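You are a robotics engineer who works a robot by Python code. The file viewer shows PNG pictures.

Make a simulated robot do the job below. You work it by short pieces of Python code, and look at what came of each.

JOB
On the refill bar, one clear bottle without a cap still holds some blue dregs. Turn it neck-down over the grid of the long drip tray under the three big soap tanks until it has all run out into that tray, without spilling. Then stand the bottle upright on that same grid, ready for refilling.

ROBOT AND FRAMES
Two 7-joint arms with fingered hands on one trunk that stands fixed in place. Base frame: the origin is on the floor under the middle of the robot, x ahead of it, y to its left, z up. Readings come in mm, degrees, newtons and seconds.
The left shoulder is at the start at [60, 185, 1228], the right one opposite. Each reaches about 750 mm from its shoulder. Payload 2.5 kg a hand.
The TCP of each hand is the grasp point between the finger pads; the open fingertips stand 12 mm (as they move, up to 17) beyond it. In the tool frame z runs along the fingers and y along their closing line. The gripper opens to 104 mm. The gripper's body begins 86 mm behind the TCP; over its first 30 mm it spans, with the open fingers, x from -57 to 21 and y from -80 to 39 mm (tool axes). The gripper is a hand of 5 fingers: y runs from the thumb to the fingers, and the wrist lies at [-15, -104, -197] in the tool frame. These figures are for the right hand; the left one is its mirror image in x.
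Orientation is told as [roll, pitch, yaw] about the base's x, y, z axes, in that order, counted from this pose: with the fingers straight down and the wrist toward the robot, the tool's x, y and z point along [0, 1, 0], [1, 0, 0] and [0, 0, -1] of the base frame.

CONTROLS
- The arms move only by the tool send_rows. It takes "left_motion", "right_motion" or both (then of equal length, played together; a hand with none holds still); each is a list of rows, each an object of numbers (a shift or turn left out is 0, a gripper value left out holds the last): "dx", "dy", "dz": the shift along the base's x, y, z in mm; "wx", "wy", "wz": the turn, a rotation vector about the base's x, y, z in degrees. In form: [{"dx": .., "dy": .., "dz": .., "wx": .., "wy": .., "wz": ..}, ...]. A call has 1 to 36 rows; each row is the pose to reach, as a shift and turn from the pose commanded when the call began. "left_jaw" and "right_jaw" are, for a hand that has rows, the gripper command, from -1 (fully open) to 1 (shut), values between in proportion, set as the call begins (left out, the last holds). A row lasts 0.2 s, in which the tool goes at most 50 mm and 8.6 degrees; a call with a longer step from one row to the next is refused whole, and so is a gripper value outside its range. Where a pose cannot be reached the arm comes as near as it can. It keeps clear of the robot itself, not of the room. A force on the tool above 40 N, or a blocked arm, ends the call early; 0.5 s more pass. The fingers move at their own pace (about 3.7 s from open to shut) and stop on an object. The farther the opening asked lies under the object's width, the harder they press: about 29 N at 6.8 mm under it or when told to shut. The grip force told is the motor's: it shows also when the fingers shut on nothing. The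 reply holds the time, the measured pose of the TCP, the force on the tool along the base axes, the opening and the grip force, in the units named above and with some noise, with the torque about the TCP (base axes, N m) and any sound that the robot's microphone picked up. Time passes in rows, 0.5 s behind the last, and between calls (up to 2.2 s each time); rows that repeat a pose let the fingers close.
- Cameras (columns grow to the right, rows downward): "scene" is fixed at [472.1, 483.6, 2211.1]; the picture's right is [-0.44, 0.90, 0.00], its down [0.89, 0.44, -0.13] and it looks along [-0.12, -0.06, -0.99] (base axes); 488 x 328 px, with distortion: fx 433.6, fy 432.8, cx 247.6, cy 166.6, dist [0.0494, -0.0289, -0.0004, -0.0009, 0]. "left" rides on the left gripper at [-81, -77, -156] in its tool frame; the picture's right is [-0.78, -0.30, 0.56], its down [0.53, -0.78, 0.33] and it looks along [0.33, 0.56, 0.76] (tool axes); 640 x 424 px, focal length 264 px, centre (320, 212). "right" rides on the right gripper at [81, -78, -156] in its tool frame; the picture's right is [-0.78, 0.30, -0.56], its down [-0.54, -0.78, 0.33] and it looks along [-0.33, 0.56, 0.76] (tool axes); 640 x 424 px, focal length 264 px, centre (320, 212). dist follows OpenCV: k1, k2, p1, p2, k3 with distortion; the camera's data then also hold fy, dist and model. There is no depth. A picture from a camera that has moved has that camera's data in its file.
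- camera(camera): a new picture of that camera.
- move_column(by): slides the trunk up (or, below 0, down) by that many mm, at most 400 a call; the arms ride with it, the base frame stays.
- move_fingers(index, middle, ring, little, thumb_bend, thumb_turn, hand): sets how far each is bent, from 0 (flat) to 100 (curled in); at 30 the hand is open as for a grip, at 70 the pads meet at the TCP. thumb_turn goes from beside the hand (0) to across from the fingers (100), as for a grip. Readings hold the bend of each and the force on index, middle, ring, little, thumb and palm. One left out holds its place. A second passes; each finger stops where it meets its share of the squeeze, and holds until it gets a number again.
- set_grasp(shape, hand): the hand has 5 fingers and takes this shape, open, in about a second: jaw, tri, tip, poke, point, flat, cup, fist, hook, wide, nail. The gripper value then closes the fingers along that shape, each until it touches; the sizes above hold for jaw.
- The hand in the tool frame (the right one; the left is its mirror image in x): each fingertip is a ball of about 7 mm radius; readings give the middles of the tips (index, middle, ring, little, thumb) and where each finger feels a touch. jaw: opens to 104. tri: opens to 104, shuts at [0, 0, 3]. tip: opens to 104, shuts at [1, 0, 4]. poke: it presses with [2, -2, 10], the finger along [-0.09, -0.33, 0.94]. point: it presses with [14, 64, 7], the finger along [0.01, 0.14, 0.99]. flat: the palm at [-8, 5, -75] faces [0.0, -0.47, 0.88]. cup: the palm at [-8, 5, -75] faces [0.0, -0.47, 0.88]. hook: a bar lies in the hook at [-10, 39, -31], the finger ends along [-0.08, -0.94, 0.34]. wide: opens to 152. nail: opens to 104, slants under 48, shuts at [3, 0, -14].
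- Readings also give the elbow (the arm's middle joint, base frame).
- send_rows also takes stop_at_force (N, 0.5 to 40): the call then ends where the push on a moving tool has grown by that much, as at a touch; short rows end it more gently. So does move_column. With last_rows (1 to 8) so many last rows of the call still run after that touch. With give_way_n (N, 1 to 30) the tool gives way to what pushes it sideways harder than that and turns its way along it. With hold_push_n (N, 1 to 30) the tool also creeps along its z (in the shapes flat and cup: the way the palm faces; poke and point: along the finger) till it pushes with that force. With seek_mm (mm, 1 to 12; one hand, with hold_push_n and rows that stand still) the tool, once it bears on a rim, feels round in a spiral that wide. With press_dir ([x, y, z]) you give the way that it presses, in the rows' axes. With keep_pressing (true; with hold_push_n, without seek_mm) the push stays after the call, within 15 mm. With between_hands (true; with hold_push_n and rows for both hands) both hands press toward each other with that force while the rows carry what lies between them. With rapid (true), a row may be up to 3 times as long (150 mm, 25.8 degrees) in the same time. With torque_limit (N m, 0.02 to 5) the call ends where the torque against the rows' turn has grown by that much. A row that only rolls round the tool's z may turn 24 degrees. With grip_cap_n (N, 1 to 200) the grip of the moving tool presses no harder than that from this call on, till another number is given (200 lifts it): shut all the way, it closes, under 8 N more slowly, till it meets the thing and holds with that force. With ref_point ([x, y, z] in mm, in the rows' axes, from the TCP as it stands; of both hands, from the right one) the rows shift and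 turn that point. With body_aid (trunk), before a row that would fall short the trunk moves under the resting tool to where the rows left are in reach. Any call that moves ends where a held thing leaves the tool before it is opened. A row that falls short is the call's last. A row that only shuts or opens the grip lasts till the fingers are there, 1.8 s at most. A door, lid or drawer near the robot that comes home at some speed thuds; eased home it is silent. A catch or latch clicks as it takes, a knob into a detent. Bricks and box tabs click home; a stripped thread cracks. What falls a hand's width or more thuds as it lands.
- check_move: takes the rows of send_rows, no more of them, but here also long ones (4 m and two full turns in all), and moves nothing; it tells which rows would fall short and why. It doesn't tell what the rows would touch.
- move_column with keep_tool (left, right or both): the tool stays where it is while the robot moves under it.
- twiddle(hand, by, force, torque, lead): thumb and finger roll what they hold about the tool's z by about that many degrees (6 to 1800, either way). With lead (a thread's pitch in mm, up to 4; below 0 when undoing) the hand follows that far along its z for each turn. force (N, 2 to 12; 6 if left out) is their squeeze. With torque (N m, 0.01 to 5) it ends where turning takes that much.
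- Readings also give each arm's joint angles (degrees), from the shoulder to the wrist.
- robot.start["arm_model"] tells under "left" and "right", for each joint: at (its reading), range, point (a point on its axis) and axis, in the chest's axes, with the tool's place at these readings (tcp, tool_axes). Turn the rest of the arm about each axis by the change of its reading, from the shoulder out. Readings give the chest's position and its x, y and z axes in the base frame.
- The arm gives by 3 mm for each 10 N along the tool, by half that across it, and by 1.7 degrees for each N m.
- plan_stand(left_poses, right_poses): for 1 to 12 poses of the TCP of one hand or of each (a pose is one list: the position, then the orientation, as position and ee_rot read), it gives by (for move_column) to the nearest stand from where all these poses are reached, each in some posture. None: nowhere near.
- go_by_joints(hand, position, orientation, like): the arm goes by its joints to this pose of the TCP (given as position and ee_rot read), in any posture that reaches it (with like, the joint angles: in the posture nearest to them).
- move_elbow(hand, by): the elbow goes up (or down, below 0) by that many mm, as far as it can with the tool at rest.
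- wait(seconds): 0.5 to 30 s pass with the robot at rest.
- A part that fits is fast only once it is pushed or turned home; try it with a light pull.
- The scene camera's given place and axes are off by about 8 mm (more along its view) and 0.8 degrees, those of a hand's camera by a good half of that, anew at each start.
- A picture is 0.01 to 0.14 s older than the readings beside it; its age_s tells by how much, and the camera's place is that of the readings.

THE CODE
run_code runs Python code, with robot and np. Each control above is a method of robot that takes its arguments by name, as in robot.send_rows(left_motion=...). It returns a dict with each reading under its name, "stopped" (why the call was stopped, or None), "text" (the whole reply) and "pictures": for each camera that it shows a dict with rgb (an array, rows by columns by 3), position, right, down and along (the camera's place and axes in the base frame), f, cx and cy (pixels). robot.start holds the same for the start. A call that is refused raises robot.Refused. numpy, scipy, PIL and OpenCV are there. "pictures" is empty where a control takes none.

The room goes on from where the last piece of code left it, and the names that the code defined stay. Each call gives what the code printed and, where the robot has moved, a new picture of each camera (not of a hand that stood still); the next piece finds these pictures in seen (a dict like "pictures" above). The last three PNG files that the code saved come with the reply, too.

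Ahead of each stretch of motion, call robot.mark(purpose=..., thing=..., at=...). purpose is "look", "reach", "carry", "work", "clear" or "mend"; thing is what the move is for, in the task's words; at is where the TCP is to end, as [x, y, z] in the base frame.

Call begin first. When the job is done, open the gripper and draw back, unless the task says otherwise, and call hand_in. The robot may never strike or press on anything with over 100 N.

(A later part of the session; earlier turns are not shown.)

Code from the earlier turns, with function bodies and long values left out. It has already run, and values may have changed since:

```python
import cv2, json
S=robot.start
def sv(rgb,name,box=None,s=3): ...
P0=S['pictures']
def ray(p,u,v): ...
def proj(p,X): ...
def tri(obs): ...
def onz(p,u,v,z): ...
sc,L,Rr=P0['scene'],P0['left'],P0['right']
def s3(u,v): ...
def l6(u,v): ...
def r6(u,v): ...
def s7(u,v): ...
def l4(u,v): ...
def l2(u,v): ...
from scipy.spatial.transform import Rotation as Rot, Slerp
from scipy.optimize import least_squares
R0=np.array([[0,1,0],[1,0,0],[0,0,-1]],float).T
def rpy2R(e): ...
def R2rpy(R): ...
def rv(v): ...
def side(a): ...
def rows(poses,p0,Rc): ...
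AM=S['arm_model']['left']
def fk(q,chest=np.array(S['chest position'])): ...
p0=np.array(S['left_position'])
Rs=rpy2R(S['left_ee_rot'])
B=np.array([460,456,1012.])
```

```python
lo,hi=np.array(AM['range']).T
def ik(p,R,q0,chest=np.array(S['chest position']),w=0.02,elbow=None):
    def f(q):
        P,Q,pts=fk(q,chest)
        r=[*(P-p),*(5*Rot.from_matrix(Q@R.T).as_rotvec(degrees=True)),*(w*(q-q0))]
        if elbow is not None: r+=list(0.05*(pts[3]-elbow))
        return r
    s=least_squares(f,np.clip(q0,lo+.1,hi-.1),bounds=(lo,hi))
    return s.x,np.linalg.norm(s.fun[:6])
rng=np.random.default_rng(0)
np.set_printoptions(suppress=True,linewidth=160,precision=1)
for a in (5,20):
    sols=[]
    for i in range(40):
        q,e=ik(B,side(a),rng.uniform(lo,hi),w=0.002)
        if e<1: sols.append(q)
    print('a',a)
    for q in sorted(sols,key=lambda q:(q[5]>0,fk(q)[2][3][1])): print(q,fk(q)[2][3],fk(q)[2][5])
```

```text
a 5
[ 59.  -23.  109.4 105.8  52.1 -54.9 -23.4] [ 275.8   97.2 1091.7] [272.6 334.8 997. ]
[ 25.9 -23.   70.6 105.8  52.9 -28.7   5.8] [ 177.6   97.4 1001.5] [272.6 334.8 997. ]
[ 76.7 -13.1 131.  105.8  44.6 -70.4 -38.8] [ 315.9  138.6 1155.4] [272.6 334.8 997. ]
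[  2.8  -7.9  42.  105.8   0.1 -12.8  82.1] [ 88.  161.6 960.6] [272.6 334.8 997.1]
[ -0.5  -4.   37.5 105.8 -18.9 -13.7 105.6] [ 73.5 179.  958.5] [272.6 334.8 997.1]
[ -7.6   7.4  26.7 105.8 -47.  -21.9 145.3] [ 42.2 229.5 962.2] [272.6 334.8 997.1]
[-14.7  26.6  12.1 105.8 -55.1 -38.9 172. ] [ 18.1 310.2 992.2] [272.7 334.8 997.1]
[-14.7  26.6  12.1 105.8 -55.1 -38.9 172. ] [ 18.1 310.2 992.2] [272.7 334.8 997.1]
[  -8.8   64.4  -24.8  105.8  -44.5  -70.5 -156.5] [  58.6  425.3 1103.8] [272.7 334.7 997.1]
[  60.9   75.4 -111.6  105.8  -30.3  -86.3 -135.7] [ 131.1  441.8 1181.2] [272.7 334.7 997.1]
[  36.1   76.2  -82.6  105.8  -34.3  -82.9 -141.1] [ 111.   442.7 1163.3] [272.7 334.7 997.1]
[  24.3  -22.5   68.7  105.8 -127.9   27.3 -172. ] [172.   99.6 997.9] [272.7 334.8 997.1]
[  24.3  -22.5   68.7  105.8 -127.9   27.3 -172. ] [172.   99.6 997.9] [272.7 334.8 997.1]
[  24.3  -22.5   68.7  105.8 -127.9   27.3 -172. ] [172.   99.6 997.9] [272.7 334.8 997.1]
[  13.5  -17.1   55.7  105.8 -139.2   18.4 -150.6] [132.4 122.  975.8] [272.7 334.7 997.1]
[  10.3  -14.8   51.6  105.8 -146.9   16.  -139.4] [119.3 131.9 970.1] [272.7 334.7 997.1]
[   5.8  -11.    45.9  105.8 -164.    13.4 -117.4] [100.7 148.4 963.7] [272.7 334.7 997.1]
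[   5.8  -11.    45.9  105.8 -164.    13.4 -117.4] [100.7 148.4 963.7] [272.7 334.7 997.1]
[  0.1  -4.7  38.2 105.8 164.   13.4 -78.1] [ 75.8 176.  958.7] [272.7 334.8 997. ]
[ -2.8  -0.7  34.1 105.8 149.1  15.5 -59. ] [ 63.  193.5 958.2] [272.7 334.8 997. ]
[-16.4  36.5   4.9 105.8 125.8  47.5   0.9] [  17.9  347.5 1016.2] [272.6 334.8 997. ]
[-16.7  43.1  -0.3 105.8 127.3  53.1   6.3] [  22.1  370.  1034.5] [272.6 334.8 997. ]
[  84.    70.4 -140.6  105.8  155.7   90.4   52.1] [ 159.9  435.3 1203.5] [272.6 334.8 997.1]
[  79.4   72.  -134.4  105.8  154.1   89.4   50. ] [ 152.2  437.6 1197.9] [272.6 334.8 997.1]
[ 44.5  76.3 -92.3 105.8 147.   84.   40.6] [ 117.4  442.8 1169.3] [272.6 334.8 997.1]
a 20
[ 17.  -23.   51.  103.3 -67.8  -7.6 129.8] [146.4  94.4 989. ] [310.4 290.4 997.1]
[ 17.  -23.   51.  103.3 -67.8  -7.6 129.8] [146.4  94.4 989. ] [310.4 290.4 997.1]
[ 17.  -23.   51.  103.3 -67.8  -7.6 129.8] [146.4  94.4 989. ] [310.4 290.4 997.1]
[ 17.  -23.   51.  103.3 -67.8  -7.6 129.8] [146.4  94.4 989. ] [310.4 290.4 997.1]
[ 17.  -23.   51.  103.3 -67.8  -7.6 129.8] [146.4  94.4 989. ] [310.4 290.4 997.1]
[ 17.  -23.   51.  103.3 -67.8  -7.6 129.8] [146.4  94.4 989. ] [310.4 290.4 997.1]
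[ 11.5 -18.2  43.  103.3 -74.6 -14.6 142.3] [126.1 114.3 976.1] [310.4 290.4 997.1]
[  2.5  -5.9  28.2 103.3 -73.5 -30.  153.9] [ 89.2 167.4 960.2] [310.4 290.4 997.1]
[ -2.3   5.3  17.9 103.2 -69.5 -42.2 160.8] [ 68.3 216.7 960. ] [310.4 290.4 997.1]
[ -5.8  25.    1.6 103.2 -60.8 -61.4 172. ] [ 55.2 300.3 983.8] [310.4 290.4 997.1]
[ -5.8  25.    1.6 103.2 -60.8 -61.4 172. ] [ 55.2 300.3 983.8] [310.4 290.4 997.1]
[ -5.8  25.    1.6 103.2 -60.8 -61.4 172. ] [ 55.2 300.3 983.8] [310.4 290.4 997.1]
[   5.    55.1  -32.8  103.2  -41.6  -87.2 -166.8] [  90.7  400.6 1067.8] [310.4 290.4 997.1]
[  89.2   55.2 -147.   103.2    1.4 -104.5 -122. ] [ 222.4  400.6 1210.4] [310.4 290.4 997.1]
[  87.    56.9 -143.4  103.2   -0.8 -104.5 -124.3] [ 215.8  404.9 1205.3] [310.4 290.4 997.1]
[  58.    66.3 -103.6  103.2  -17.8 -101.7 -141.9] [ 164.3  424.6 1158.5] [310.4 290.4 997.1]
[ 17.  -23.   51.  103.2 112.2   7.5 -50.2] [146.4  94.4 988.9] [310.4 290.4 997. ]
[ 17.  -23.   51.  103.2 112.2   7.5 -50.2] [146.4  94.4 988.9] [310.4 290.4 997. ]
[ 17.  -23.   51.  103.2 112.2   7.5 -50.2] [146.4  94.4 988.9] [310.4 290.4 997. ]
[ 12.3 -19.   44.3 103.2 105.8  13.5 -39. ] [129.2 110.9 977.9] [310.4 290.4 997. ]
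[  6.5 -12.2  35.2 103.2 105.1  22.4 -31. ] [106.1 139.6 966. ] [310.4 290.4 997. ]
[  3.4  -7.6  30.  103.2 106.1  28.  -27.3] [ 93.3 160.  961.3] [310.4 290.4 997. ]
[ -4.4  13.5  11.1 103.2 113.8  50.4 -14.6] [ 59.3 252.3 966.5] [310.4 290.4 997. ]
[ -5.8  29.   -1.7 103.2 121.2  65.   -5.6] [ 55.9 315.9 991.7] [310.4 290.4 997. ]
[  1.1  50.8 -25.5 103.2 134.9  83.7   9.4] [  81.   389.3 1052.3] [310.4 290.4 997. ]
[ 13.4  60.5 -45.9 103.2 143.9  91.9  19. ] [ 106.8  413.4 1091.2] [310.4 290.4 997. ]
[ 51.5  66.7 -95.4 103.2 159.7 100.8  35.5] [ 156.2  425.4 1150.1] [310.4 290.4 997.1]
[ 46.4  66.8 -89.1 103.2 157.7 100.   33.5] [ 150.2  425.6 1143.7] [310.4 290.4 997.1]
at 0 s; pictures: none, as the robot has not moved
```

```python
print('riser foot',onz(*l4(472,230),947),onz(*l4(625,970),947))
hand=np.array([[x,y,z] for x in (-24,17,58) for y,z in ((74,11),(74,-30),(60,-70),(20,-110),(-20,-150),(-52,-90),(-90,-130))]+[[0,-68,11],[0,-68,-40],[-100,-77,-156]])
def seg(P,a,b):
    a=np.array(a,float);b=np.array(b,float);t=np.clip((P-a)@(b-a)/((b-a)@(b-a)),0,1);return np.linalg.norm(P-a-t[:,None]*(b-a),axis=1)
def cyl(P,c,r,z0,z1):
    return np.hypot(np.maximum(np.hypot(P[:,0]-c[0],P[:,1]-c[1])-r,0),np.maximum(np.maximum(z0-P[:,2],P[:,2]-z1),0))
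def box(P,a,b): return np.linalg.norm(np.maximum(np.maximum(np.array(a)-P,P-np.array(b)),0),axis=1)
def clear(q,chest=np.array(S['chest position'])):
    p,R,pts=fk(q,chest)
    H=p+hand@R.T
    A=np.r_[np.linspace(pts[1],pts[3],6),np.linspace(pts[3],pts[5],8),[pts[6]]]
    P=np.r_[H,A];r=np.r_[np.zeros(len(H)),np.full(len(A),48)]
    d=dict(bot=cyl(P,(460,456),31,927,1068),jug=cyl(P,(70,400),42,927,1025),
      taps=np.min([cyl(P,(x,612),22,1148,1350) for x in (0,262,523)],0),shelf=box(P,(-200,665,1160),(700,1000,1600)),riser=box(P,(-200,725,900),(700,1000,1600)),
      cnt=box(P,(-500,320,0),(2000,1000,927)),tray=box(P,(-145,512,0),(665,740,947)))
    return {k:int((v-r).min()) for k,v in d.items()}
for a in (5,12):
    Rg=side(a)
    pre=B-85*Rg[:,2]+[0,0,45]
    qp,e=ik(pre,Rg,np.array([-7.6,7.4,26.7,105.8,-47,-21.9,145.3]),elbow=np.array([30,215,960]));print('a',a,qp,e)
    for t in np.linspace(0,1,13):
        q=np.array(AM['at'])*(1-t)+qp*t;p,R,pts=fk(q);print(round(t,2),p,pts[3],clear(q))
```

```text
riser foot [664.4 748.9 947. ] [160.9 757.3 947. ]
a 5 [-18.9  -2.2  38.9 127.7 -10.6 -22.7 109.9] 0.14994136637545016
0.0 [ 263.   354.2 1396. ] [  -9.4  383.3 1400. ] {'bot': 332, 'jug': 219, 'taps': 164, 'shelf': 233, 'riser': 293, 'cnt': 282, 'tray': 379}
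0.08 [ 316.9  381.8 1358.2] [  18.9  414.7 1366.5] {'bot': 281, 'jug': 216, 'taps': 128, 'shelf': 202, 'riser': 262, 'cnt': 282, 'tray': 362}
0.17 [ 367.2  401.4 1317.5] [  44.1  437.7 1325.3] {'bot': 235, 'jug': 205, 'taps': 109, 'shelf': 179, 'riser': 239, 'cnt': 282, 'tray': 332}
0.25 [ 411.9  413.7 1276.6] [  64.4  451.3 1278. ] {'bot': 192, 'jug': 185, 'taps': 103, 'shelf': 161, 'riser': 221, 'cnt': 274, 'tray': 288}
0.33 [ 449.1  420.5 1237.7] [  78.5  455.2 1227. ] {'bot': 152, 'jug': 154, 'taps': 85, 'shelf': 147, 'riser': 207, 'cnt': 251, 'tray': 237}
0.42 [ 477.3  424.  1202.5] [  85.5  449.1 1174.7] {'bot': 118, 'jug': 101, 'taps': 73, 'shelf': 138, 'riser': 198, 'cnt': 199, 'tray': 188}
0.5 [ 495.1  426.6 1171.6] [  85.4  433.3 1123.8] {'bot': 92, 'jug': 50, 'taps': 67, 'shelf': 134, 'riser': 194, 'cnt': 148, 'tray': 145}
0.58 [ 501.7  430.  1144.9] [  78.4  408.4 1076.8] {'bot': 71, 'jug': 3, 'taps': 67, 'shelf': 133, 'riser': 193, 'cnt': 101, 'tray': 118}
0.67 [ 496.6  435.  1121.8] [  65.5  375.2 1036. ] {'bot': 54, 'jug': -36, 'taps': 78, 'shelf': 143, 'riser': 194, 'cnt': 61, 'tray': 115}
0.75 [ 479.9  441.1 1101.7] [  48.   334.9 1003.5] {'bot': 43, 'jug': -33, 'taps': 85, 'shelf': 152, 'riser': 194, 'cnt': 28, 'tray': 105}
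0.83 [ 452.6  446.7 1084.1] [ 27.7 289.1 980.8] {'bot': 34, 'jug': -2, 'taps': 91, 'shelf': 149, 'riser': 194, 'cnt': 14, 'tray': 83}
0.92 [ 416.8  449.9 1069. ] [  6.7 239.5 968.8] {'bot': 43, 'jug': 20, 'taps': 118, 'shelf': 154, 'riser': 198, 'cnt': 36, 'tray': 65}
1.0 [ 375.5  448.7 1057. ] [-12.9 187.8 967.9] {'bot': 69, 'jug': 37, 'taps': 115, 'shelf': 162, 'riser': 201, 'cnt': 50, 'tray': 52}
a 12 [-19.8  -1.2  29.2 129.2 -42.2 -31.8 136.8] 0.15778859189789826
0.0 [ 263.   354.2 1396. ] [  -9.4  383.3 1400. ] {'bot': 332, 'jug': 219, 'taps': 164, 'shelf': 233, 'riser': 293, 'cnt': 282, 'tray': 379}
0.08 [ 316.8  392.5 1353.2] [  19.2  414.6 1366.7] {'bot': 277, 'jug': 216, 'taps': 129, 'shelf': 199, 'riser': 259, 'cnt': 282, 'tray': 362}
0.17 [ 367.   422.2 1306.5] [  44.5  437.6 1325.6] {'bot': 226, 'jug': 205, 'taps': 110, 'shelf': 159, 'riser': 219, 'cnt': 282, 'tray': 332}
0.25 [ 411.7  443.1 1258.9] [  64.8  451.2 1278.5] {'bot': 179, 'jug': 185, 'taps': 88, 'shelf': 130, 'riser': 190, 'cnt': 274, 'tray': 288}
0.33 [ 448.8  455.9 1213.6] [  78.8  455.2 1227.5] {'bot': 131, 'jug': 154, 'taps': 59, 'shelf': 113, 'riser': 173, 'cnt': 252, 'tray': 238}
0.42 [ 476.8  462.1 1172.9] [  85.7  449.3 1175.3] {'bot': 84, 'jug': 102, 'taps': 43, 'shelf': 104, 'riser': 164, 'cnt': 200, 'tray': 188}
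0.5 [ 494.2  463.7 1138.4] [  85.2  433.6 1124.5] {'bot': 52, 'jug': 51, 'taps': 44, 'shelf': 105, 'riser': 163, 'cnt': 149, 'tray': 145}
0.58 [ 500.   462.6 1110.7] [  77.9  408.9 1077.5] {'bot': 37, 'jug': 4, 'taps': 55, 'shelf': 118, 'riser': 167, 'cnt': 102, 'tray': 118}
0.67 [ 494.   460.2 1089.7] [  64.5  376.  1036.8] {'bot': 36, 'jug': -36, 'taps': 65, 'shelf': 138, 'riser': 174, 'cnt': 61, 'tray': 99}
0.75 [ 476.7  457.2 1074.8] [  46.6  336.1 1004.4] {'bot': 38, 'jug': -30, 'taps': 80, 'shelf': 143, 'riser': 183, 'cnt': 29, 'tray': 78}
0.83 [ 449.6  453.1 1064.9] [ 25.9 290.6 981.7] {'bot': 39, 'jug': 5, 'taps': 99, 'shelf': 152, 'riser': 193, 'cnt': 14, 'tray': 64}
0.92 [ 415.2  447.1 1059.3] [  4.6 241.3 969.6] {'bot': 48, 'jug': 38, 'taps': 129, 'shelf': 162, 'riser': 201, 'cnt': 39, 'tray': 55}
1.0 [ 377.   438.4 1057. ] [-15.3 189.9 968.6] {'bot': 69, 'jug': 63, 'taps': 125, 'shelf': 171, 'riser': 211, 'cnt': 60, 'tray': 52}
at 0 s; pictures: none, as the robot has not moved
```

```python
ch0=np.array(S['chest position'])
for dz in (0,60):
  ch=ch0+[0,0,dz]
  for W in ([380,435,1100],[380,425,1180],[370,410,1260],[400,420,1260],[380,400,1330]):
    for ey in (130,190):
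        Rg=side(12)
        qp,e=ik(np.array(W,float),Rg,np.array([20,0,26.7,115.8,-47,-41.9,125.3]),ch,elbow=np.array([150,ey,1000+dz]))
        cs=[];dev=0
        for t in np.linspace(0,1,25):
            q=np.array(AM['at'])*(1-t)+qp*t;cs.append(clear(q,ch));dev=max(dev,seg(fk(q,ch)[0][None],p0+[0,0,dz],W)[0])
        print(dz,W,qp,fk(qp,ch)[2][3],round(e,1),{k:min(c[k] for c in cs) for k in ('bot','jug','taps','cnt')},int(dev))
```

```text
0 [380, 435, 1100] [  3.8 -23.   48.6 136.2   2.2 -31.7  70.2] [ 90.1  93.9 975.7] 0.3 {'bot': 33, 'jug': -22, 'taps': 95, 'cnt': 19} 151
0 [380, 435, 1100] [  0.2 -19.8  45.1 136.2  -4.2 -31.8  79.6] [ 74.7 107.6 969.8] 0.4 {'bot': 28, 'jug': -28, 'taps': 95, 'cnt': 17} 148
0 [380, 425, 1180] [ 15.5 -17.1  44.1 144.   -8.5 -50.6  72.4] [143.9 119.3 980.1] 11.1 {'bot': 78, 'jug': -1, 'taps': 100, 'cnt': 29} 128
0 [380, 425, 1180] [  8.2  -8.8  37.9 144.  -14.6 -53.   86.8] [113.6 156.6 965. ] 11.1 {'bot': 72, 'jug': -17, 'taps': 100, 'cnt': 20} 118
0 [370, 410, 1260] [ 34.3  -3.9  32.9 144.  -23.2 -75.   74.1] [ 225.9  178.  1015.4] 38.0 {'bot': 145, 'jug': 36, 'taps': 91, 'cnt': 59} 107
0 [370, 410, 1260] [ 28.7   5.6  28.5 144.  -22.7 -79.6  84.9] [ 204.   221.4 1002.8] 37.9 {'bot': 145, 'jug': 25, 'taps': 86, 'cnt': 48} 103
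0 [400, 420, 1260] [ 33.4  -4.8  32.9 144.  -22.3 -73.8  74.1] [ 222.3  173.8 1012.8] 7.4 {'bot': 140, 'jug': 34, 'taps': 94, 'cnt': 57} 82
0 [400, 420, 1260] [ 27.8   4.8  28.4 144.  -22.1 -78.2  85.1] [200.5 217.4 999.9] 7.4 {'bot': 140, 'jug': 23, 'taps': 88, 'cnt': 46} 77
0 [380, 400, 1330] [ 53.9   0.8  23.3 144.  -33.  -93.8  66.2] [ 288.5  197.2 1085. ] 13.1 {'bot': 174, 'jug': 76, 'taps': 81, 'cnt': 110} 79
0 [380, 400, 1330] [  49.6   12.    19.   144.   -28.5 -100.2   77. ] [ 272.   247.8 1073.3] 13.1 {'bot': 177, 'jug': 72, 'taps': 86, 'cnt': 104} 82
60 [380, 435, 1100] [ -3.9 -23.   46.8 126.    2.8 -16.5  74.8] [  56.2   93.5 1034. ] 0.4 {'bot': 40, 'jug': 5, 'taps': 71, 'cnt': 69} 167
60 [380, 435, 1100] [ -3.9 -23.   46.9 126.    2.8 -16.5  74.8] [  56.2   93.5 1034. ] 0.4 {'bot': 40, 'jug': 5, 'taps': 71, 'cnt': 69} 167
60 [380, 425, 1180] [  4.6 -23.   45.6 140.2  -3.3 -36.1  73.4] [  94.2   93.2 1036.5] 0.3 {'bot': 81, 'jug': 17, 'taps': 101, 'cnt': 74} 144
60 [380, 425, 1180] [ -0.5 -17.8  40.7 140.2 -11.1 -37.1  85.7] [  72.6  115.3 1027.5] 0.4 {'bot': 76, 'jug': 8, 'taps': 101, 'cnt': 71} 138
60 [370, 410, 1260] [ 16.3 -15.7  39.5 144.  -15.  -51.5  76.7] [ 148.5  124.6 1040.4] 31.9 {'bot': 136, 'jug': 37, 'taps': 100, 'cnt': 86} 129
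60 [370, 410, 1260] [  9.3  -6.3  33.4 144.  -20.6 -55.3  91.2] [ 119.9  166.9 1025.5] 31.9 {'bot': 136, 'jug': 22, 'taps': 99, 'cnt': 77} 125
60 [400, 420, 1260] [ 19.4 -13.5  37.6 144.  -17.  -57.2  76.5] [ 162.8  134.4 1043.7] 3.1 {'bot': 140, 'jug': 44, 'taps': 100, 'cnt': 89} 104
60 [400, 420, 1260] [ 12.8  -4.   31.9 144.  -20.8 -61.2  89.8] [ 136.1  177.3 1029.2] 3.1 {'bot': 140, 'jug': 29, 'taps': 97, 'cnt': 80} 96
60 [380, 400, 1330] [ 36.6  -4.6  27.5 144.  -29.2 -77.5  75.1] [ 235.   173.2 1083. ] 32.2 {'bot': 210, 'jug': 85, 'taps': 86, 'cnt': 122} 102
60 [380, 400, 1330] [ 31.8   5.9  22.9 144.  -28.  -83.4  85.8] [ 216.5  220.9 1071.2] 32.2 {'bot': 202, 'jug': 74, 'taps': 81, 'cnt': 112} 98
at 0 s; pictures: none, as the robot has not moved
```

```python
def slerp(Ra,Rb,t): return rv(Rot.from_matrix(Rb@Ra.T).as_rotvec(degrees=True)*t)@Ra
Rg=side(12); pre=B-85*Rg[:,2]+[0,0,25]
qpre,e=ik(pre,Rg,np.array([-10,-12,40,125,-30,-20,115.]),w=0.05);print(qpre,e,fk(qpre)[2][3],clear(qpre))
for W in ([340,390,1250],[370,390,1250],[400,400,1230],[370,410,1180],[400,400,1180]):
  for s in (0.4,0.6,0.8):
        Rw=slerp(Rs,Rg,s)
        qp,e=ik(np.array(W,float),Rw,np.array([40,-5,35,125,0,-70,60.]),w=0.05)
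        cs=[];dev=0;c2=[]
        for t in np.linspace(0,1,25):
            q=np.array(AM['at'])*(1-t)+qp*t;cs.append(clear(q));dev=max(dev,seg(fk(q)[0][None],p0,W)[0]);c2.append(clear(qp*(1-t)+qpre*t))
        print(W,s,qp,fk(qp)[2][3],round(e,1),{k:min(c[k] for c in cs) for k in ('bot','jug','taps','cnt')},int(dev),{k:min(c[k] for c in c2) for k in ('bot','jug','cnt')})
```

```text
[-12.9 -13.9  37.9 125.5 -29.2 -18.8 115.2] 0.0028344859070367837 [ 15.9 132.9 966.7] {'bot': 69, 'jug': 77, 'taps': 137, 'shelf': 181, 'riser': 212, 'cnt': 47, 'tray': 31}
[340, 390, 1250] 0.4 [  26.9   52.9   54.1  131.1   63.2 -115.    44.7] [ 138.   410.5 1101.1] 0.1 {'bot': 177, 'jug': 32, 'taps': 99, 'cnt': 126} 9 {'bot': 25, 'jug': -12, 'cnt': 15}
[340, 390, 1250] 0.6 [  30.5   36.2   57.8  144.    45.1 -115.    52.1] [ 174.5  358.6 1055.7] 6.3 {'bot': 174, 'jug': 24, 'taps': 98, 'cnt': 80} 17 {'bot': 35, 'jug': 25, 'cnt': 23}
[340, 390, 1250] 0.8 [  37.9   21.3   55.7  144.    23.8 -106.8   52.7] [ 219.5  299.2 1042.6] 53.1 {'bot': 169, 'jug': 44, 'taps': 84, 'cnt': 69} 59 {'bot': 35, 'jug': 74, 'cnt': 46}
[370, 390, 1250] 0.4 [  35.    48.7   44.6  128.3   54.6 -115.    41.2] [ 167.3  397.6 1100.3] 0.1 {'bot': 171, 'jug': 45, 'taps': 98, 'cnt': 125} 25 {'bot': 27, 'jug': 15, 'cnt': 21}
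[370, 390, 1250] 0.6 [  38.    28.    49.7  142.9   32.1 -115.    44.3] [ 212.4  325.9 1055.3] 0.1 {'bot': 164, 'jug': 47, 'taps': 98, 'cnt': 80} 24 {'bot': 34, 'jug': 68, 'cnt': 37}
[370, 390, 1250] 0.8 [ 37.3  14.5  46.8 144.   12.4 -99.4  52.7] [ 227.   267.  1032.6] 38.6 {'bot': 155, 'jug': 43, 'taps': 98, 'cnt': 67} 55 {'bot': 38, 'jug': 77, 'cnt': 47}
[400, 400, 1230] 0.4 [  40.2   38.    42.1  124.9   41.9 -115.    29.5] [ 203.   362.2 1082.7] 0.1 {'bot': 150, 'jug': 56, 'taps': 98, 'cnt': 107} 38 {'bot': 23, 'jug': 51, 'cnt': 30}
[400, 400, 1230] 0.6 [  34.4   22.4   48.1  138.7   27.2 -105.3   39.7] [ 208.8  302.  1035.6] 0.1 {'bot': 140, 'jug': 37, 'taps': 99, 'cnt': 62} 23 {'bot': 31, 'jug': 75, 'cnt': 41}
[400, 400, 1230] 0.8 [ 30.7   5.4  44.6 144.    7.3 -86.5  51.7] [ 208.6  224.9 1006.3] 15.4 {'bot': 126, 'jug': 27, 'taps': 99, 'cnt': 51} 54 {'bot': 42, 'jug': 77, 'cnt': 47}
[370, 410, 1180] 0.4 [  29.    31.    56.1  130.3   45.1 -113.9   21.4] [ 177.4  339.  1039.8] 0.1 {'bot': 105, 'jug': 21, 'taps': 99, 'cnt': 64} 20 {'bot': 15, 'jug': 34, 'cnt': 25}
[370, 410, 1180] 0.6 [ 20.5  16.5  61.2 142.1  37.4 -97.5  35. ] [158.  278.9 994.7] 0.1 {'bot': 102, 'jug': -1, 'taps': 99, 'cnt': 31} 47 {'bot': 33, 'jug': 47, 'cnt': 30}
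[370, 410, 1180] 0.8 [ 15.6  -0.   57.6 144.   24.2 -73.   47.4] [143.  202.3 971.8] 23.5 {'bot': 89, 'jug': -7, 'taps': 95, 'cnt': 27} 91 {'bot': 43, 'jug': 70, 'cnt': 47}
[400, 400, 1180] 0.4 [  30.4   29.5   48.8  128.7   40.  -109.7   23. ] [ 186.3  331.5 1039.6] 0.1 {'bot': 100, 'jug': 26, 'taps': 99, 'cnt': 64} 25 {'bot': 20, 'jug': 45, 'cnt': 28}
[400, 400, 1180] 0.6 [ 21.9  14.8  52.8 140.4  30.  -93.5  36.6] [166.8 270.  995.1] 0.1 {'bot': 91, 'jug': 4, 'taps': 99, 'cnt': 33} 38 {'bot': 32, 'jug': 62, 'cnt': 36}
[400, 400, 1180] 0.8 [ 17.4  -3.2  48.  144.   12.4 -70.6  50.2] [153.5 185.3 974.9] 12.0 {'bot': 75, 'jug': -1, 'taps': 100, 'cnt': 29} 79 {'bot': 46, 'jug': 77, 'cnt': 47}
at 0 s; pictures: none, as the robot has not moved
```

```python
W=np.array([410,390,1240.]);Rw=slerp(Rs,Rg,0.55)
qW,e=ik(W,Rw,np.array([45,15,45,130,25,-105,35.]),w=0.05);print(qW,e,fk(qW)[2][3])
cs=[clear(np.array(AM['at'])*(1-t)+qW*t) for t in np.linspace(0,1,25)];print({k:min(c[k] for c in cs) for k in cs[0]})
def sim(poses,q,every=2,ch=ch0):
    for i,(p,R) in enumerate(poses):
        q,e=ik(np.array(p,float),R,q,ch,w=0.05)
        if i%every==every-1: print(np.array(p),q,round(e,1),fk(q,ch)[2][3],list(clear(q,ch).values()))
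    return q
q=sim([(W+(pre-W)*t,slerp(Rw,Rg,min(1,t*1.2))) for t in np.linspace(.1,1,10)],qW)
print();q=sim([(pre+(B-pre)*t,Rg) for t in np.linspace(.25,1,4)],q)
T=np.array([380,618,1055.]);Rp=side(25);ax=np.array([np.cos(np.radians(62)),np.sin(np.radians(62)),0])
print();q=sim([(B+[0,0,45]+(T-B-[0,0,45])*t,slerp(Rg,Rp,t)) for t in np.linspace(0,1,6)],q)
print();q=sim([(T+[0,0,np.interp(t,[0,30,90,120,150,180],[0,0,-32,-20,-8,0])],rv(ax*t)@Rp) for t in np.arange(10,181,10)],q,3)
```

```text
[  43.4   22.1   43.9  135.3   23.8 -112.2   32.6] 0.00877617615163516 [ 238.6  299.7 1061.3]
{'bot': 151, 'jug': 60, 'taps': 98, 'shelf': 161, 'riser': 221, 'cnt': 87, 'tray': 151}
[ 403.4  399.7 1199.4] [ 32.6   6.6  52.8 142.5  20.  -96.5  32.4] 0.0 [ 213.6  232.4 1011.3] [105, 110, 124, 169, 229, 73, 225]
[ 396.7  409.3 1158.8] [ 25.2 -10.8  59.3 144.   20.1 -75.4  31.2] 0.8 [183.5 152.  990.4] [66, 112, 116, 167, 225, 117, 175]
[ 390.1  419.  1118.2] [ 16.1 -23.   59.7 140.6  22.  -51.3  36.1] 0.0 [140.2  95.9 986.2] [52, 98, 126, 176, 223, 120, 125]
[ 383.5  428.7 1077.6] [ -0.4 -23.   47.  133.2   3.8 -26.4  69.6] 0.1 [ 71.8  93.5 974.3] [61, 92, 126, 171, 220, 89, 74]
[ 376.9  438.3 1037. ] [ -5.1 -22.   46.8 125.5   2.4 -16.   76.7] 0.0 [ 50.7  97.8 972.6] [69, 81, 137, 181, 212, 47, 32]

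[ 418.4  447.2 1024.5] [  3.4 -20.   47.6 116.1  -1.2 -13.4  75.2] 0.0 [ 88.8 106.9 971.2] [43, 108, 155, 181, 203, 34, 19]
[ 460.  456. 1012.] [ 11.6 -17.8  49.1 105.4  -4.2  -9.5  73.7] 0.0 [125.4 117.3 975.1] [37, 133, 139, 182, 194, 22, 7]

[ 444.   488.4 1056.6] [ 14.9 -14.4  51.5 112.1  -4.7 -20.   73.8] 0.0 [140.1 133.6 975.5] [1, 118, 103, 129, 162, 56, 51]
[ 412.   553.2 1055.8] [ 15.3  -6.1  57.3 107.5  -2.1 -20.8  75.9] 0.0 [141.5 173.5 971. ] [8, 83, 82, 88, 98, 39, 50]
[ 380.  618. 1055.] [ 16.    2.6  62.6 100.2  -0.4 -20.1  77.4] 0.0 [142.9 215.5 973. ] [81, 52, 69, 80, 35, 27, 47]

[ 380.  618. 1055.] [ 10.5   7.3  56.9 103.2 -11.7 -25.2  65.7] 0.0 [119.3 236.3 969.7] [88, 37, 38, 45, 24, 24, 63]
[ 380.  618. 1039.] [  5.2  11.6  50.4 103.3 -23.1 -28.2  53.9] 0.0 [ 96.4 255.  969.8] [85, 23, 53, 46, 24, 20, 39]
[ 380.  618. 1023.] [  1.   16.3  42.8 102.  -34.1 -32.4  41.5] 0.0 [ 79.  274.6 974. ] [49, 11, 49, 59, 32, 15, 15]
[ 380.  618. 1035.] [ -2.6  25.4  33.4 102.7 -37.7 -42.7  24.5] 0.0 [ 65.6 311.1 989.2] [47, -12, 72, 37, 48, 14, 35]
[ 380.  618. 1047.] [ -4.9  34.6  24.3 101.9 -38.7 -51.6   5.7] 0.0 [  59.3  345.7 1010.8] [39, -39, 76, 37, 67, 35, 69]
[ 380.  618. 1055.] [ -6.6  43.   15.4  99.8 -38.7 -58.3 -13.2] 0.0 [  56.6  373.7 1034.5] [40, -38, 56, 53, 84, 27, 60]
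at 0 s; pictures: none, as the robot has not moved
```

```python
for dz in (0,60):
  ch=ch0+[0,0,dz]
  for a in (35,45):
    for ey in (130,230):
        q,e=ik(B,Rg,np.array([0,-5,35,105,-40,-20,125.]),ch,elbow=np.array([90 if ey<200 else 50,ey,960+dz]))
        print('dz',dz,'a',a,q,fk(q,ch)[2][3])
        T=np.array([385,608,1055.]);Rp=side(a);ax=np.array([np.cos(np.radians(a+35)),np.sin(np.radians(a+35)),0])
        q=sim([(B+[0,0,45]+(T-B-[0,0,45])*t,slerp(Rg,Rp,t)) for t in np.linspace(0,1,6)],q,6,ch)
        q=sim([(T+[0,0,np.interp(t,[0,30,90,120,150,180],[0,0,-32,-20,-8,0])],rv(ax*t)@Rp) for t in np.arange(11,177,11)],q,4,ch)
sv(sc['rgb'],'a.png',(260,60,320,115),16)
sv(L['rgb'],'b.png',(440,390,520,424),12)
```

```text
dz 0 a 35 [  5.5 -11.9  40.7 105.4 -39.9 -13.1 116.5] [100.6 142.7 964.5]
[ 385.  608. 1055.] [ 19.1  -1.5  57.   99.8 -48.8 -21.4 119.3] 0.0 [158.5 195.2 977. ] [69, 89, 69, 80, 50, 35, 50]
[ 385.   608.  1047.5] [  7.9   8.7  44.4 102.5 -51.5 -34.5  92. ] 0.0 [110.6 240.5 968.7] [77, 52, 53, 49, 41, 25, 57]
[ 385.   608.  1024.1] [  1.5  18.5  33.1 100.1 -54.2 -44.2  63.2] 0.0 [ 83.2 281.5 976.9] [28, 19, 51, 63, 48, 15, 15]
[ 385.   608.  1039.8] [  0.2  30.8  21.3  99.8 -48.1 -56.9  25.5] 0.0 [  79.3  330.2 1001.1] [30, -19, 80, 41, 66, 26, 46]
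[ 385.   608.  1053.9] [  0.9  41.9   9.1  97.  -42.3 -66.5  -9.4] 0.0 [  82.5  368.3 1030.8] [23, -42, 52, 51, 85, 29, 77]
dz 0 a 35 [ -6.    7.3  21.6 105.4 -60.3 -32.2 156.2] [ 50.4 227.3 961.5]
[ 385.  608. 1055.] [ -0.6  17.6  34.8  99.8 -53.9 -44.7 152.3] 0.0 [ 73.6 278.2 974.9] [69, 15, 69, 80, 50, 13, 50]
[ 385.   608.  1047.5] [ -8.1  30.1  27.  102.5 -48.3 -56.  117. ] 0.0 [ 45.  328.8 999.8] [77, -29, 53, 49, 41, 24, 57]
[ 385.   608.  1024.1] [-10.7  41.7  16.1 100.1 -45.2 -65.   84.4] 0.0 [  41.9  369.4 1031.2] [28, -41, 51, 63, 48, 35, 15]
[ 385.   608.  1039.8] [ -7.   54.9   3.8  99.8 -36.  -74.5  46.5] 0.0 [  60.6  407.  1073.6] [30, 0, 80, 41, 66, 65, 46]
[ 385.   608.  1053.9] [  1.6  62.9 -11.4  97.  -29.2 -79.6   9.4] 0.0 [  82.6  424.  1103.5] [23, 26, 52, 51, 85, 29, 77]
dz 0 a 45 [  5.5 -11.9  40.7 105.4 -39.9 -13.1 116.5] [100.6 142.7 964.5]
[ 385.  608. 1055.] [ 29.   -6.4  60.6  95.3 -83.4 -22.6 142.3] 0.1 [199.4 172.9 997.3] [54, 131, 69, 80, 56, 48, 50]
[ 385.   608.  1047.5] [ 24.   -2.5  53.4  98.1 -75.7 -29.3  95.4] 0.0 [180.9 189.9 986.8] [55, 118, 56, 52, 52, 50, 57]
[ 385.   608.  1024.1] [ 20.6   1.8  46.2  94.7 -77.  -34.8  58.5] 0.0 [167.7 208.4 981.7] [4, 110, 53, 66, 55, 35, 15]
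[ 385.   608.  1039.8] [ 21.3   6.9  38.4  92.7 -72.5 -42.1  13.4] 0.0 [171.4 230.2 986.4] [5, 104, 79, 41, 65, 46, 46]
[ 385.   608.  1053.9] [ 21.1  11.8  31.2  88.6 -70.  -48.7 -26.8] 0.0 [170.2 251.1 990.7] [-1, 89, 50, 46, 75, 29, 79]
dz 0 a 45 [ -6.    7.3  21.6 105.4 -60.3 -32.2 156.2] [ 50.4 227.3 961.5]
[ 385.  608. 1055.] [  7.2  14.8  31.9  95.2 -66.  -53.6 155.9] 0.0 [108.9 264.9 974.8] [54, 45, 69, 80, 56, 19, 50]
[ 385.   608.  1047.5] [  3.   23.   25.9  98.1 -59.7 -61.5 113.6] 0.0 [ 90.7 299.  985.1] [55, 12, 56, 52, 52, 13, 57]
[ 385.   608.  1024.1] [  2.3  31.1  16.8  94.7 -56.  -68.1  76.6] 0.0 [  87.9  329.9 1001.8] [4, -17, 53, 66, 55, 26, 15]
[ 385.   608.  1039.8] [  6.6  40.3   6.4  92.7 -48.2 -75.5  35. ] 0.0 [ 103.   361.7 1028.2] [5, -38, 79, 41, 65, 53, 46]
[ 385.   608.  1053.9] [ 12.   47.2  -5.5  88.6 -41.1 -80.7  -3.1] 0.0 [ 117.5  382.4 1052.6] [-1, -19, 50, 46, 75, 29, 79]
dz 60 a 35 [ 10.1 -16.2  50.9  92.4 -22.4   3.5  94.3] [ 118.6  125.  1031.5]
[ 385.  608. 1055.] [ 28.9  -7.4  74.1  88.9 -29.4  -0.6  89.7] 0.0 [ 195.1  169.7 1055. ] [69, 108, 69, 80, 50, 65, 50]
[ 385.   608.  1047.5] [ 25.6  -6.4  69.1  92.4 -50.1  -4.8  69.7] 0.0 [ 183.2  174.  1048.2] [77, 104, 53, 49, 41, 77, 57]
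[ 385.   608.  1024.1] [ 27.5  -7.   69.1  89.8 -75.5  -2.4  49.2] 0.1 [ 191.   171.4 1052.5] [28, 115, 51, 63, 48, 35, 15]
[ 385.   608.  1039.8] [ 19.2  -0.9  51.8  90.4 -73.4 -18.3  13.8] 0.0 [ 160.4  197.2 1037.8] [30, 108, 80, 41, 66, 65, 46]
[ 385.   608.  1053.9] [ 15.4   4.9  41.2  87.6 -72.5 -28.3 -23. ] 0.0 [ 145.7  221.7 1034.8] [23, 94, 52, 51, 85, 29, 77]
dz 60 a 35 [-6.1  6.7 20.2 92.3 96.7 29.2  2. ] [  50.2  224.  1021. ]
[ 385.  608. 1055.] [ -2.1  16.5  32.2  88.9 112.   41.1  -9.1] 0.0 [  67.5  272.4 1032.6] [69, 17, 69, 80, 50, 60, 50]
[ 385.   608.  1047.5] [ -7.3  24.9  25.4  92.4 119.   49.6 -50.6] 0.0 [  47.   307.  1047.3] [77, -4, 53, 49, 41, 73, 57]
[ 385.   608.  1024.1] [ -7.9  32.9  15.5  89.8 121.9  57.  -87.5] 0.0 [  48.3  336.8 1064.8] [28, -7, 51, 63, 48, 35, 15]
[ 385.   608.  1039.8] [  -4.9   42.2    5.1   90.4  130.4   65.2 -130.2] 0.0 [  62.8  368.4 1089.5] [30, 13, 80, 41, 66, 65, 46]
[ 385.   608.  1053.9] [   0.7   49.4   -7.4   87.6  137.2   71.1 -169.2] 0.0 [  81.7  388.8 1111.8] [23, 33, 52, 51, 85, 29, 77]
dz 60 a 45 [ 10.1 -16.2  50.9  92.4 -22.4   3.5  94.3] [ 118.6  125.  1031.5]
[ 385.  608. 1055.] [ 47.1 -10.6  91.3  84.2 -32.9  12.3  75. ] 0.0 [ 256.6  155.6 1105.6] [54, 155, 69, 80, 56, 65, 50]
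[ 385.   608.  1047.5] [ 50.4 -11.3  93.5  88.  -52.8  12.4  47.7] 0.0 [ 266.2  152.  1117.1] [55, 156, 56, 52, 52, 77, 57]
[ 385.   608.  1024.1] [ 57.5 -10.  101.8  84.3 -66.5  20.4   9.8] 0.0 [ 284.6  157.7 1140.9] [4, 170, 53, 66, 55, 35, 15]
[ 385.   608.  1039.8] [ 65.8  -9.4 107.2  83.2 -75.4  23.8 -34.3] 0.0 [ 303.2  160.2 1173.6] [5, 197, 79, 41, 65, 65, 46]
[ 385.   608.  1053.9] [ 71.5  -7.1 114.   78.9 -78.3  28.3 -83.2] 0.0 [ 313.3  170.2 1195.7] [-1, 215, 50, 46, 75, 29, 79]
dz 60 a 45 [-6.1  6.7 20.2 92.3 96.7 29.2  2. ] [  50.2  224.  1021. ]
[ 385.  608. 1055.] [  5.5  13.9  30.3  84.2 104.2  51.3  -7.9] 0.0 [ 101.8  260.4 1032.2] [54, 46, 69, 80, 56, 60, 50]
[ 385.   608.  1047.5] [  2.7  18.4  26.3  87.9 109.6  55.8 -53.5] 0.0 [  89.6  279.4 1036.7] [55, 27, 56, 52, 52, 67, 57]
[ 385.   608.  1024.1] [  3.3  23.5  19.1  84.3 111.9  60.2 -93.1] 0.0 [  92.9  299.2 1045.5] [4, 16, 53, 66, 55, 35, 15]
[ 385.   608.  1039.8] [   6.9   29.3   11.4   83.2  118.4   65.3 -138.4] 0.0 [ 107.4  321.  1059.5] [5, 9, 79, 41, 65, 65, 46]
[ 385.   608.  1053.9] [  11.8   44.4  -11.3   78.9  134.7   78.2 -172. ] 0.1 [ 119.1  371.7 1101.8] [-1, 30, 50, 46, 75, 28, 79]
at 0 s; pictures: a.png, b.png
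```

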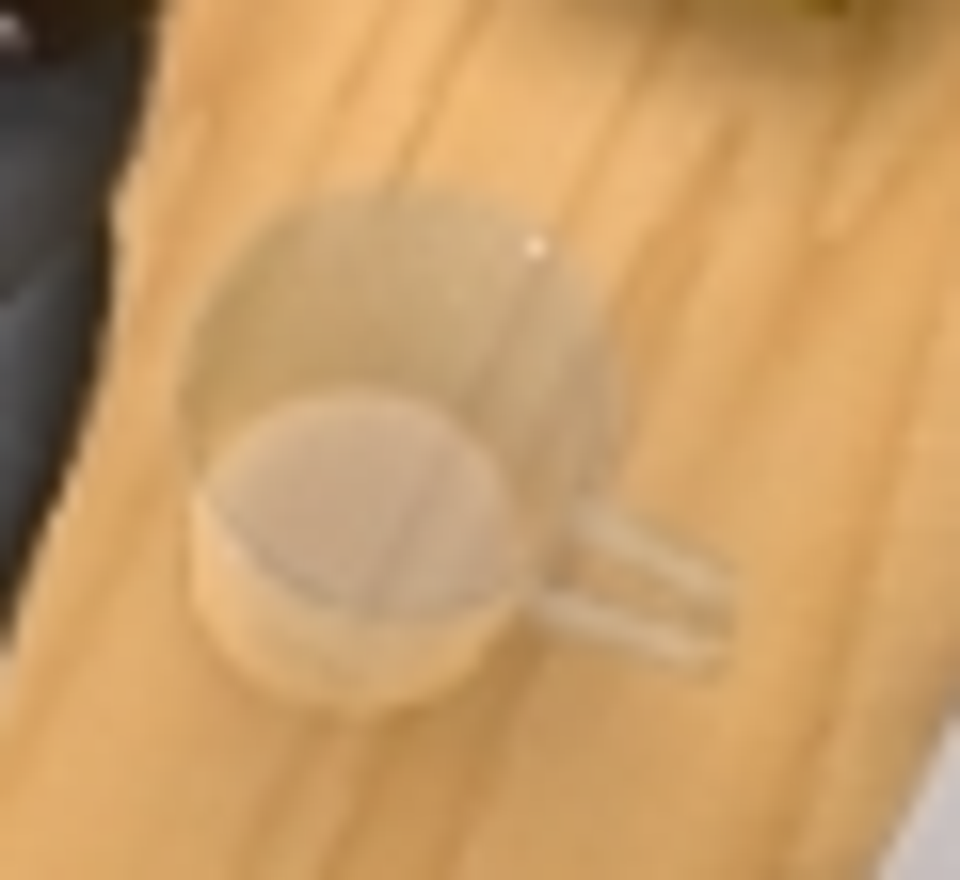

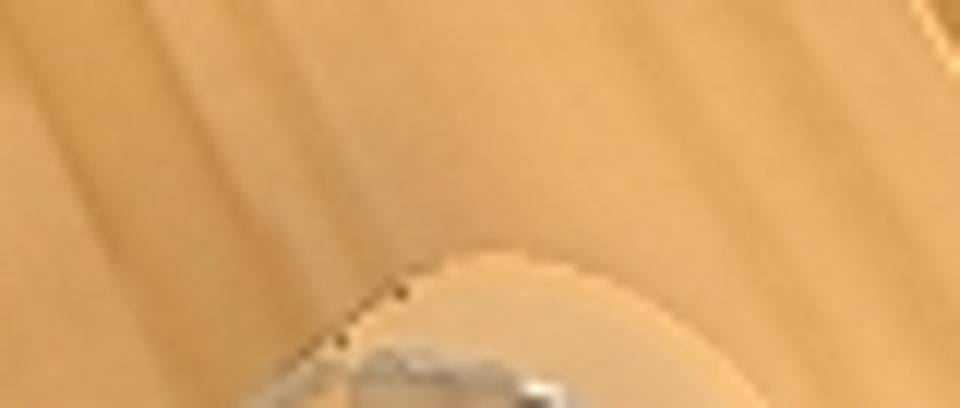

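```python
def show(r):
    print('stopped',r['stopped'])
    for k in r:
        if k.startswith('left_') or k in('clock','chest position') or 'sound' in k or 'heard' in k: print(' ',k,r[k])
robot.mark(purpose='reach',thing='clear bottle with blue dregs',at=[460,456,1012])
r=robot.go_by_joints(hand='left',position=W.tolist(),orientation=R2rpy(Rw).tolist(),like=qW.tolist())
print(r['text'])
```

```text
clock: 3.2
left_position: [411.2, 391.0, 1240.5]
left_ee_rot: [-50.3, -22.3, 57.0]
left_force: [0.8, 0.4, 0.1]
left_wrist_torque: [0.01, 0.0, -0.04]
left_grip_width: 103.6
left_gripper_force: 0.0
left_shape: jaw
left_bend: [30.0, 30.0, 30.0, 30.0, 30.0, 97.0]
left_finger forces: [0.0, 0.1, 0.1, 0.0, 0.0, 0.1]
left_fingertips: [[-6.3, 58.2, 2.2], [11.0, 58.9, 4.5], [28.0, 60.2, -0.2], [43.0, 57.2, -19.0], [0.1, -59.6, 1.9]]
left_joint angles: [69.1, 119.9, -54.4, 136.0, 46.2, -41.5, 113.9]
left_elbow: [-47.2, 426.8, 1283.6]
right_position: [319.0, 54.9, 1357.5]
right_ee_rot: [-0.1, 0.1, 0.0]
right_force: [0.0, -0.9, -0.7]
right_wrist_torque: [0.0, -0.01, -0.01]
right_grip_width: 103.6
right_gripper_force: 0.1
right_shape: jaw
right_bend: [30.0, 30.0, 30.0, 30.0, 30.0, 97.0]
right_finger forces: [0.0, 0.1, 0.0, 0.0, 0.1, 0.0]
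right_fingertips: [[6.5, 58.4, 2.9], [-11.4, 59.6, 4.6], [-27.3, 60.0, -0.7], [-42.5, 56.8, -19.3], [-0.6, -58.6, 2.0]]
right_joint angles: [147.6, 7.2, -80.0, 81.3, 109.0, -104.8, 78.4]
right_elbow: [204.1, -200.0, 1458.8]
trunk travel left (down, up): [-783.0, 67.0]
chest position: [1.6, 2.7, 1228.2]
chest axes: [[1.0, 0.0, -0.0018], [0.0, 1.0, -0.0021], [0.0018, 0.0021, 1.0]]
at 3 s; pictures: scene, left
```

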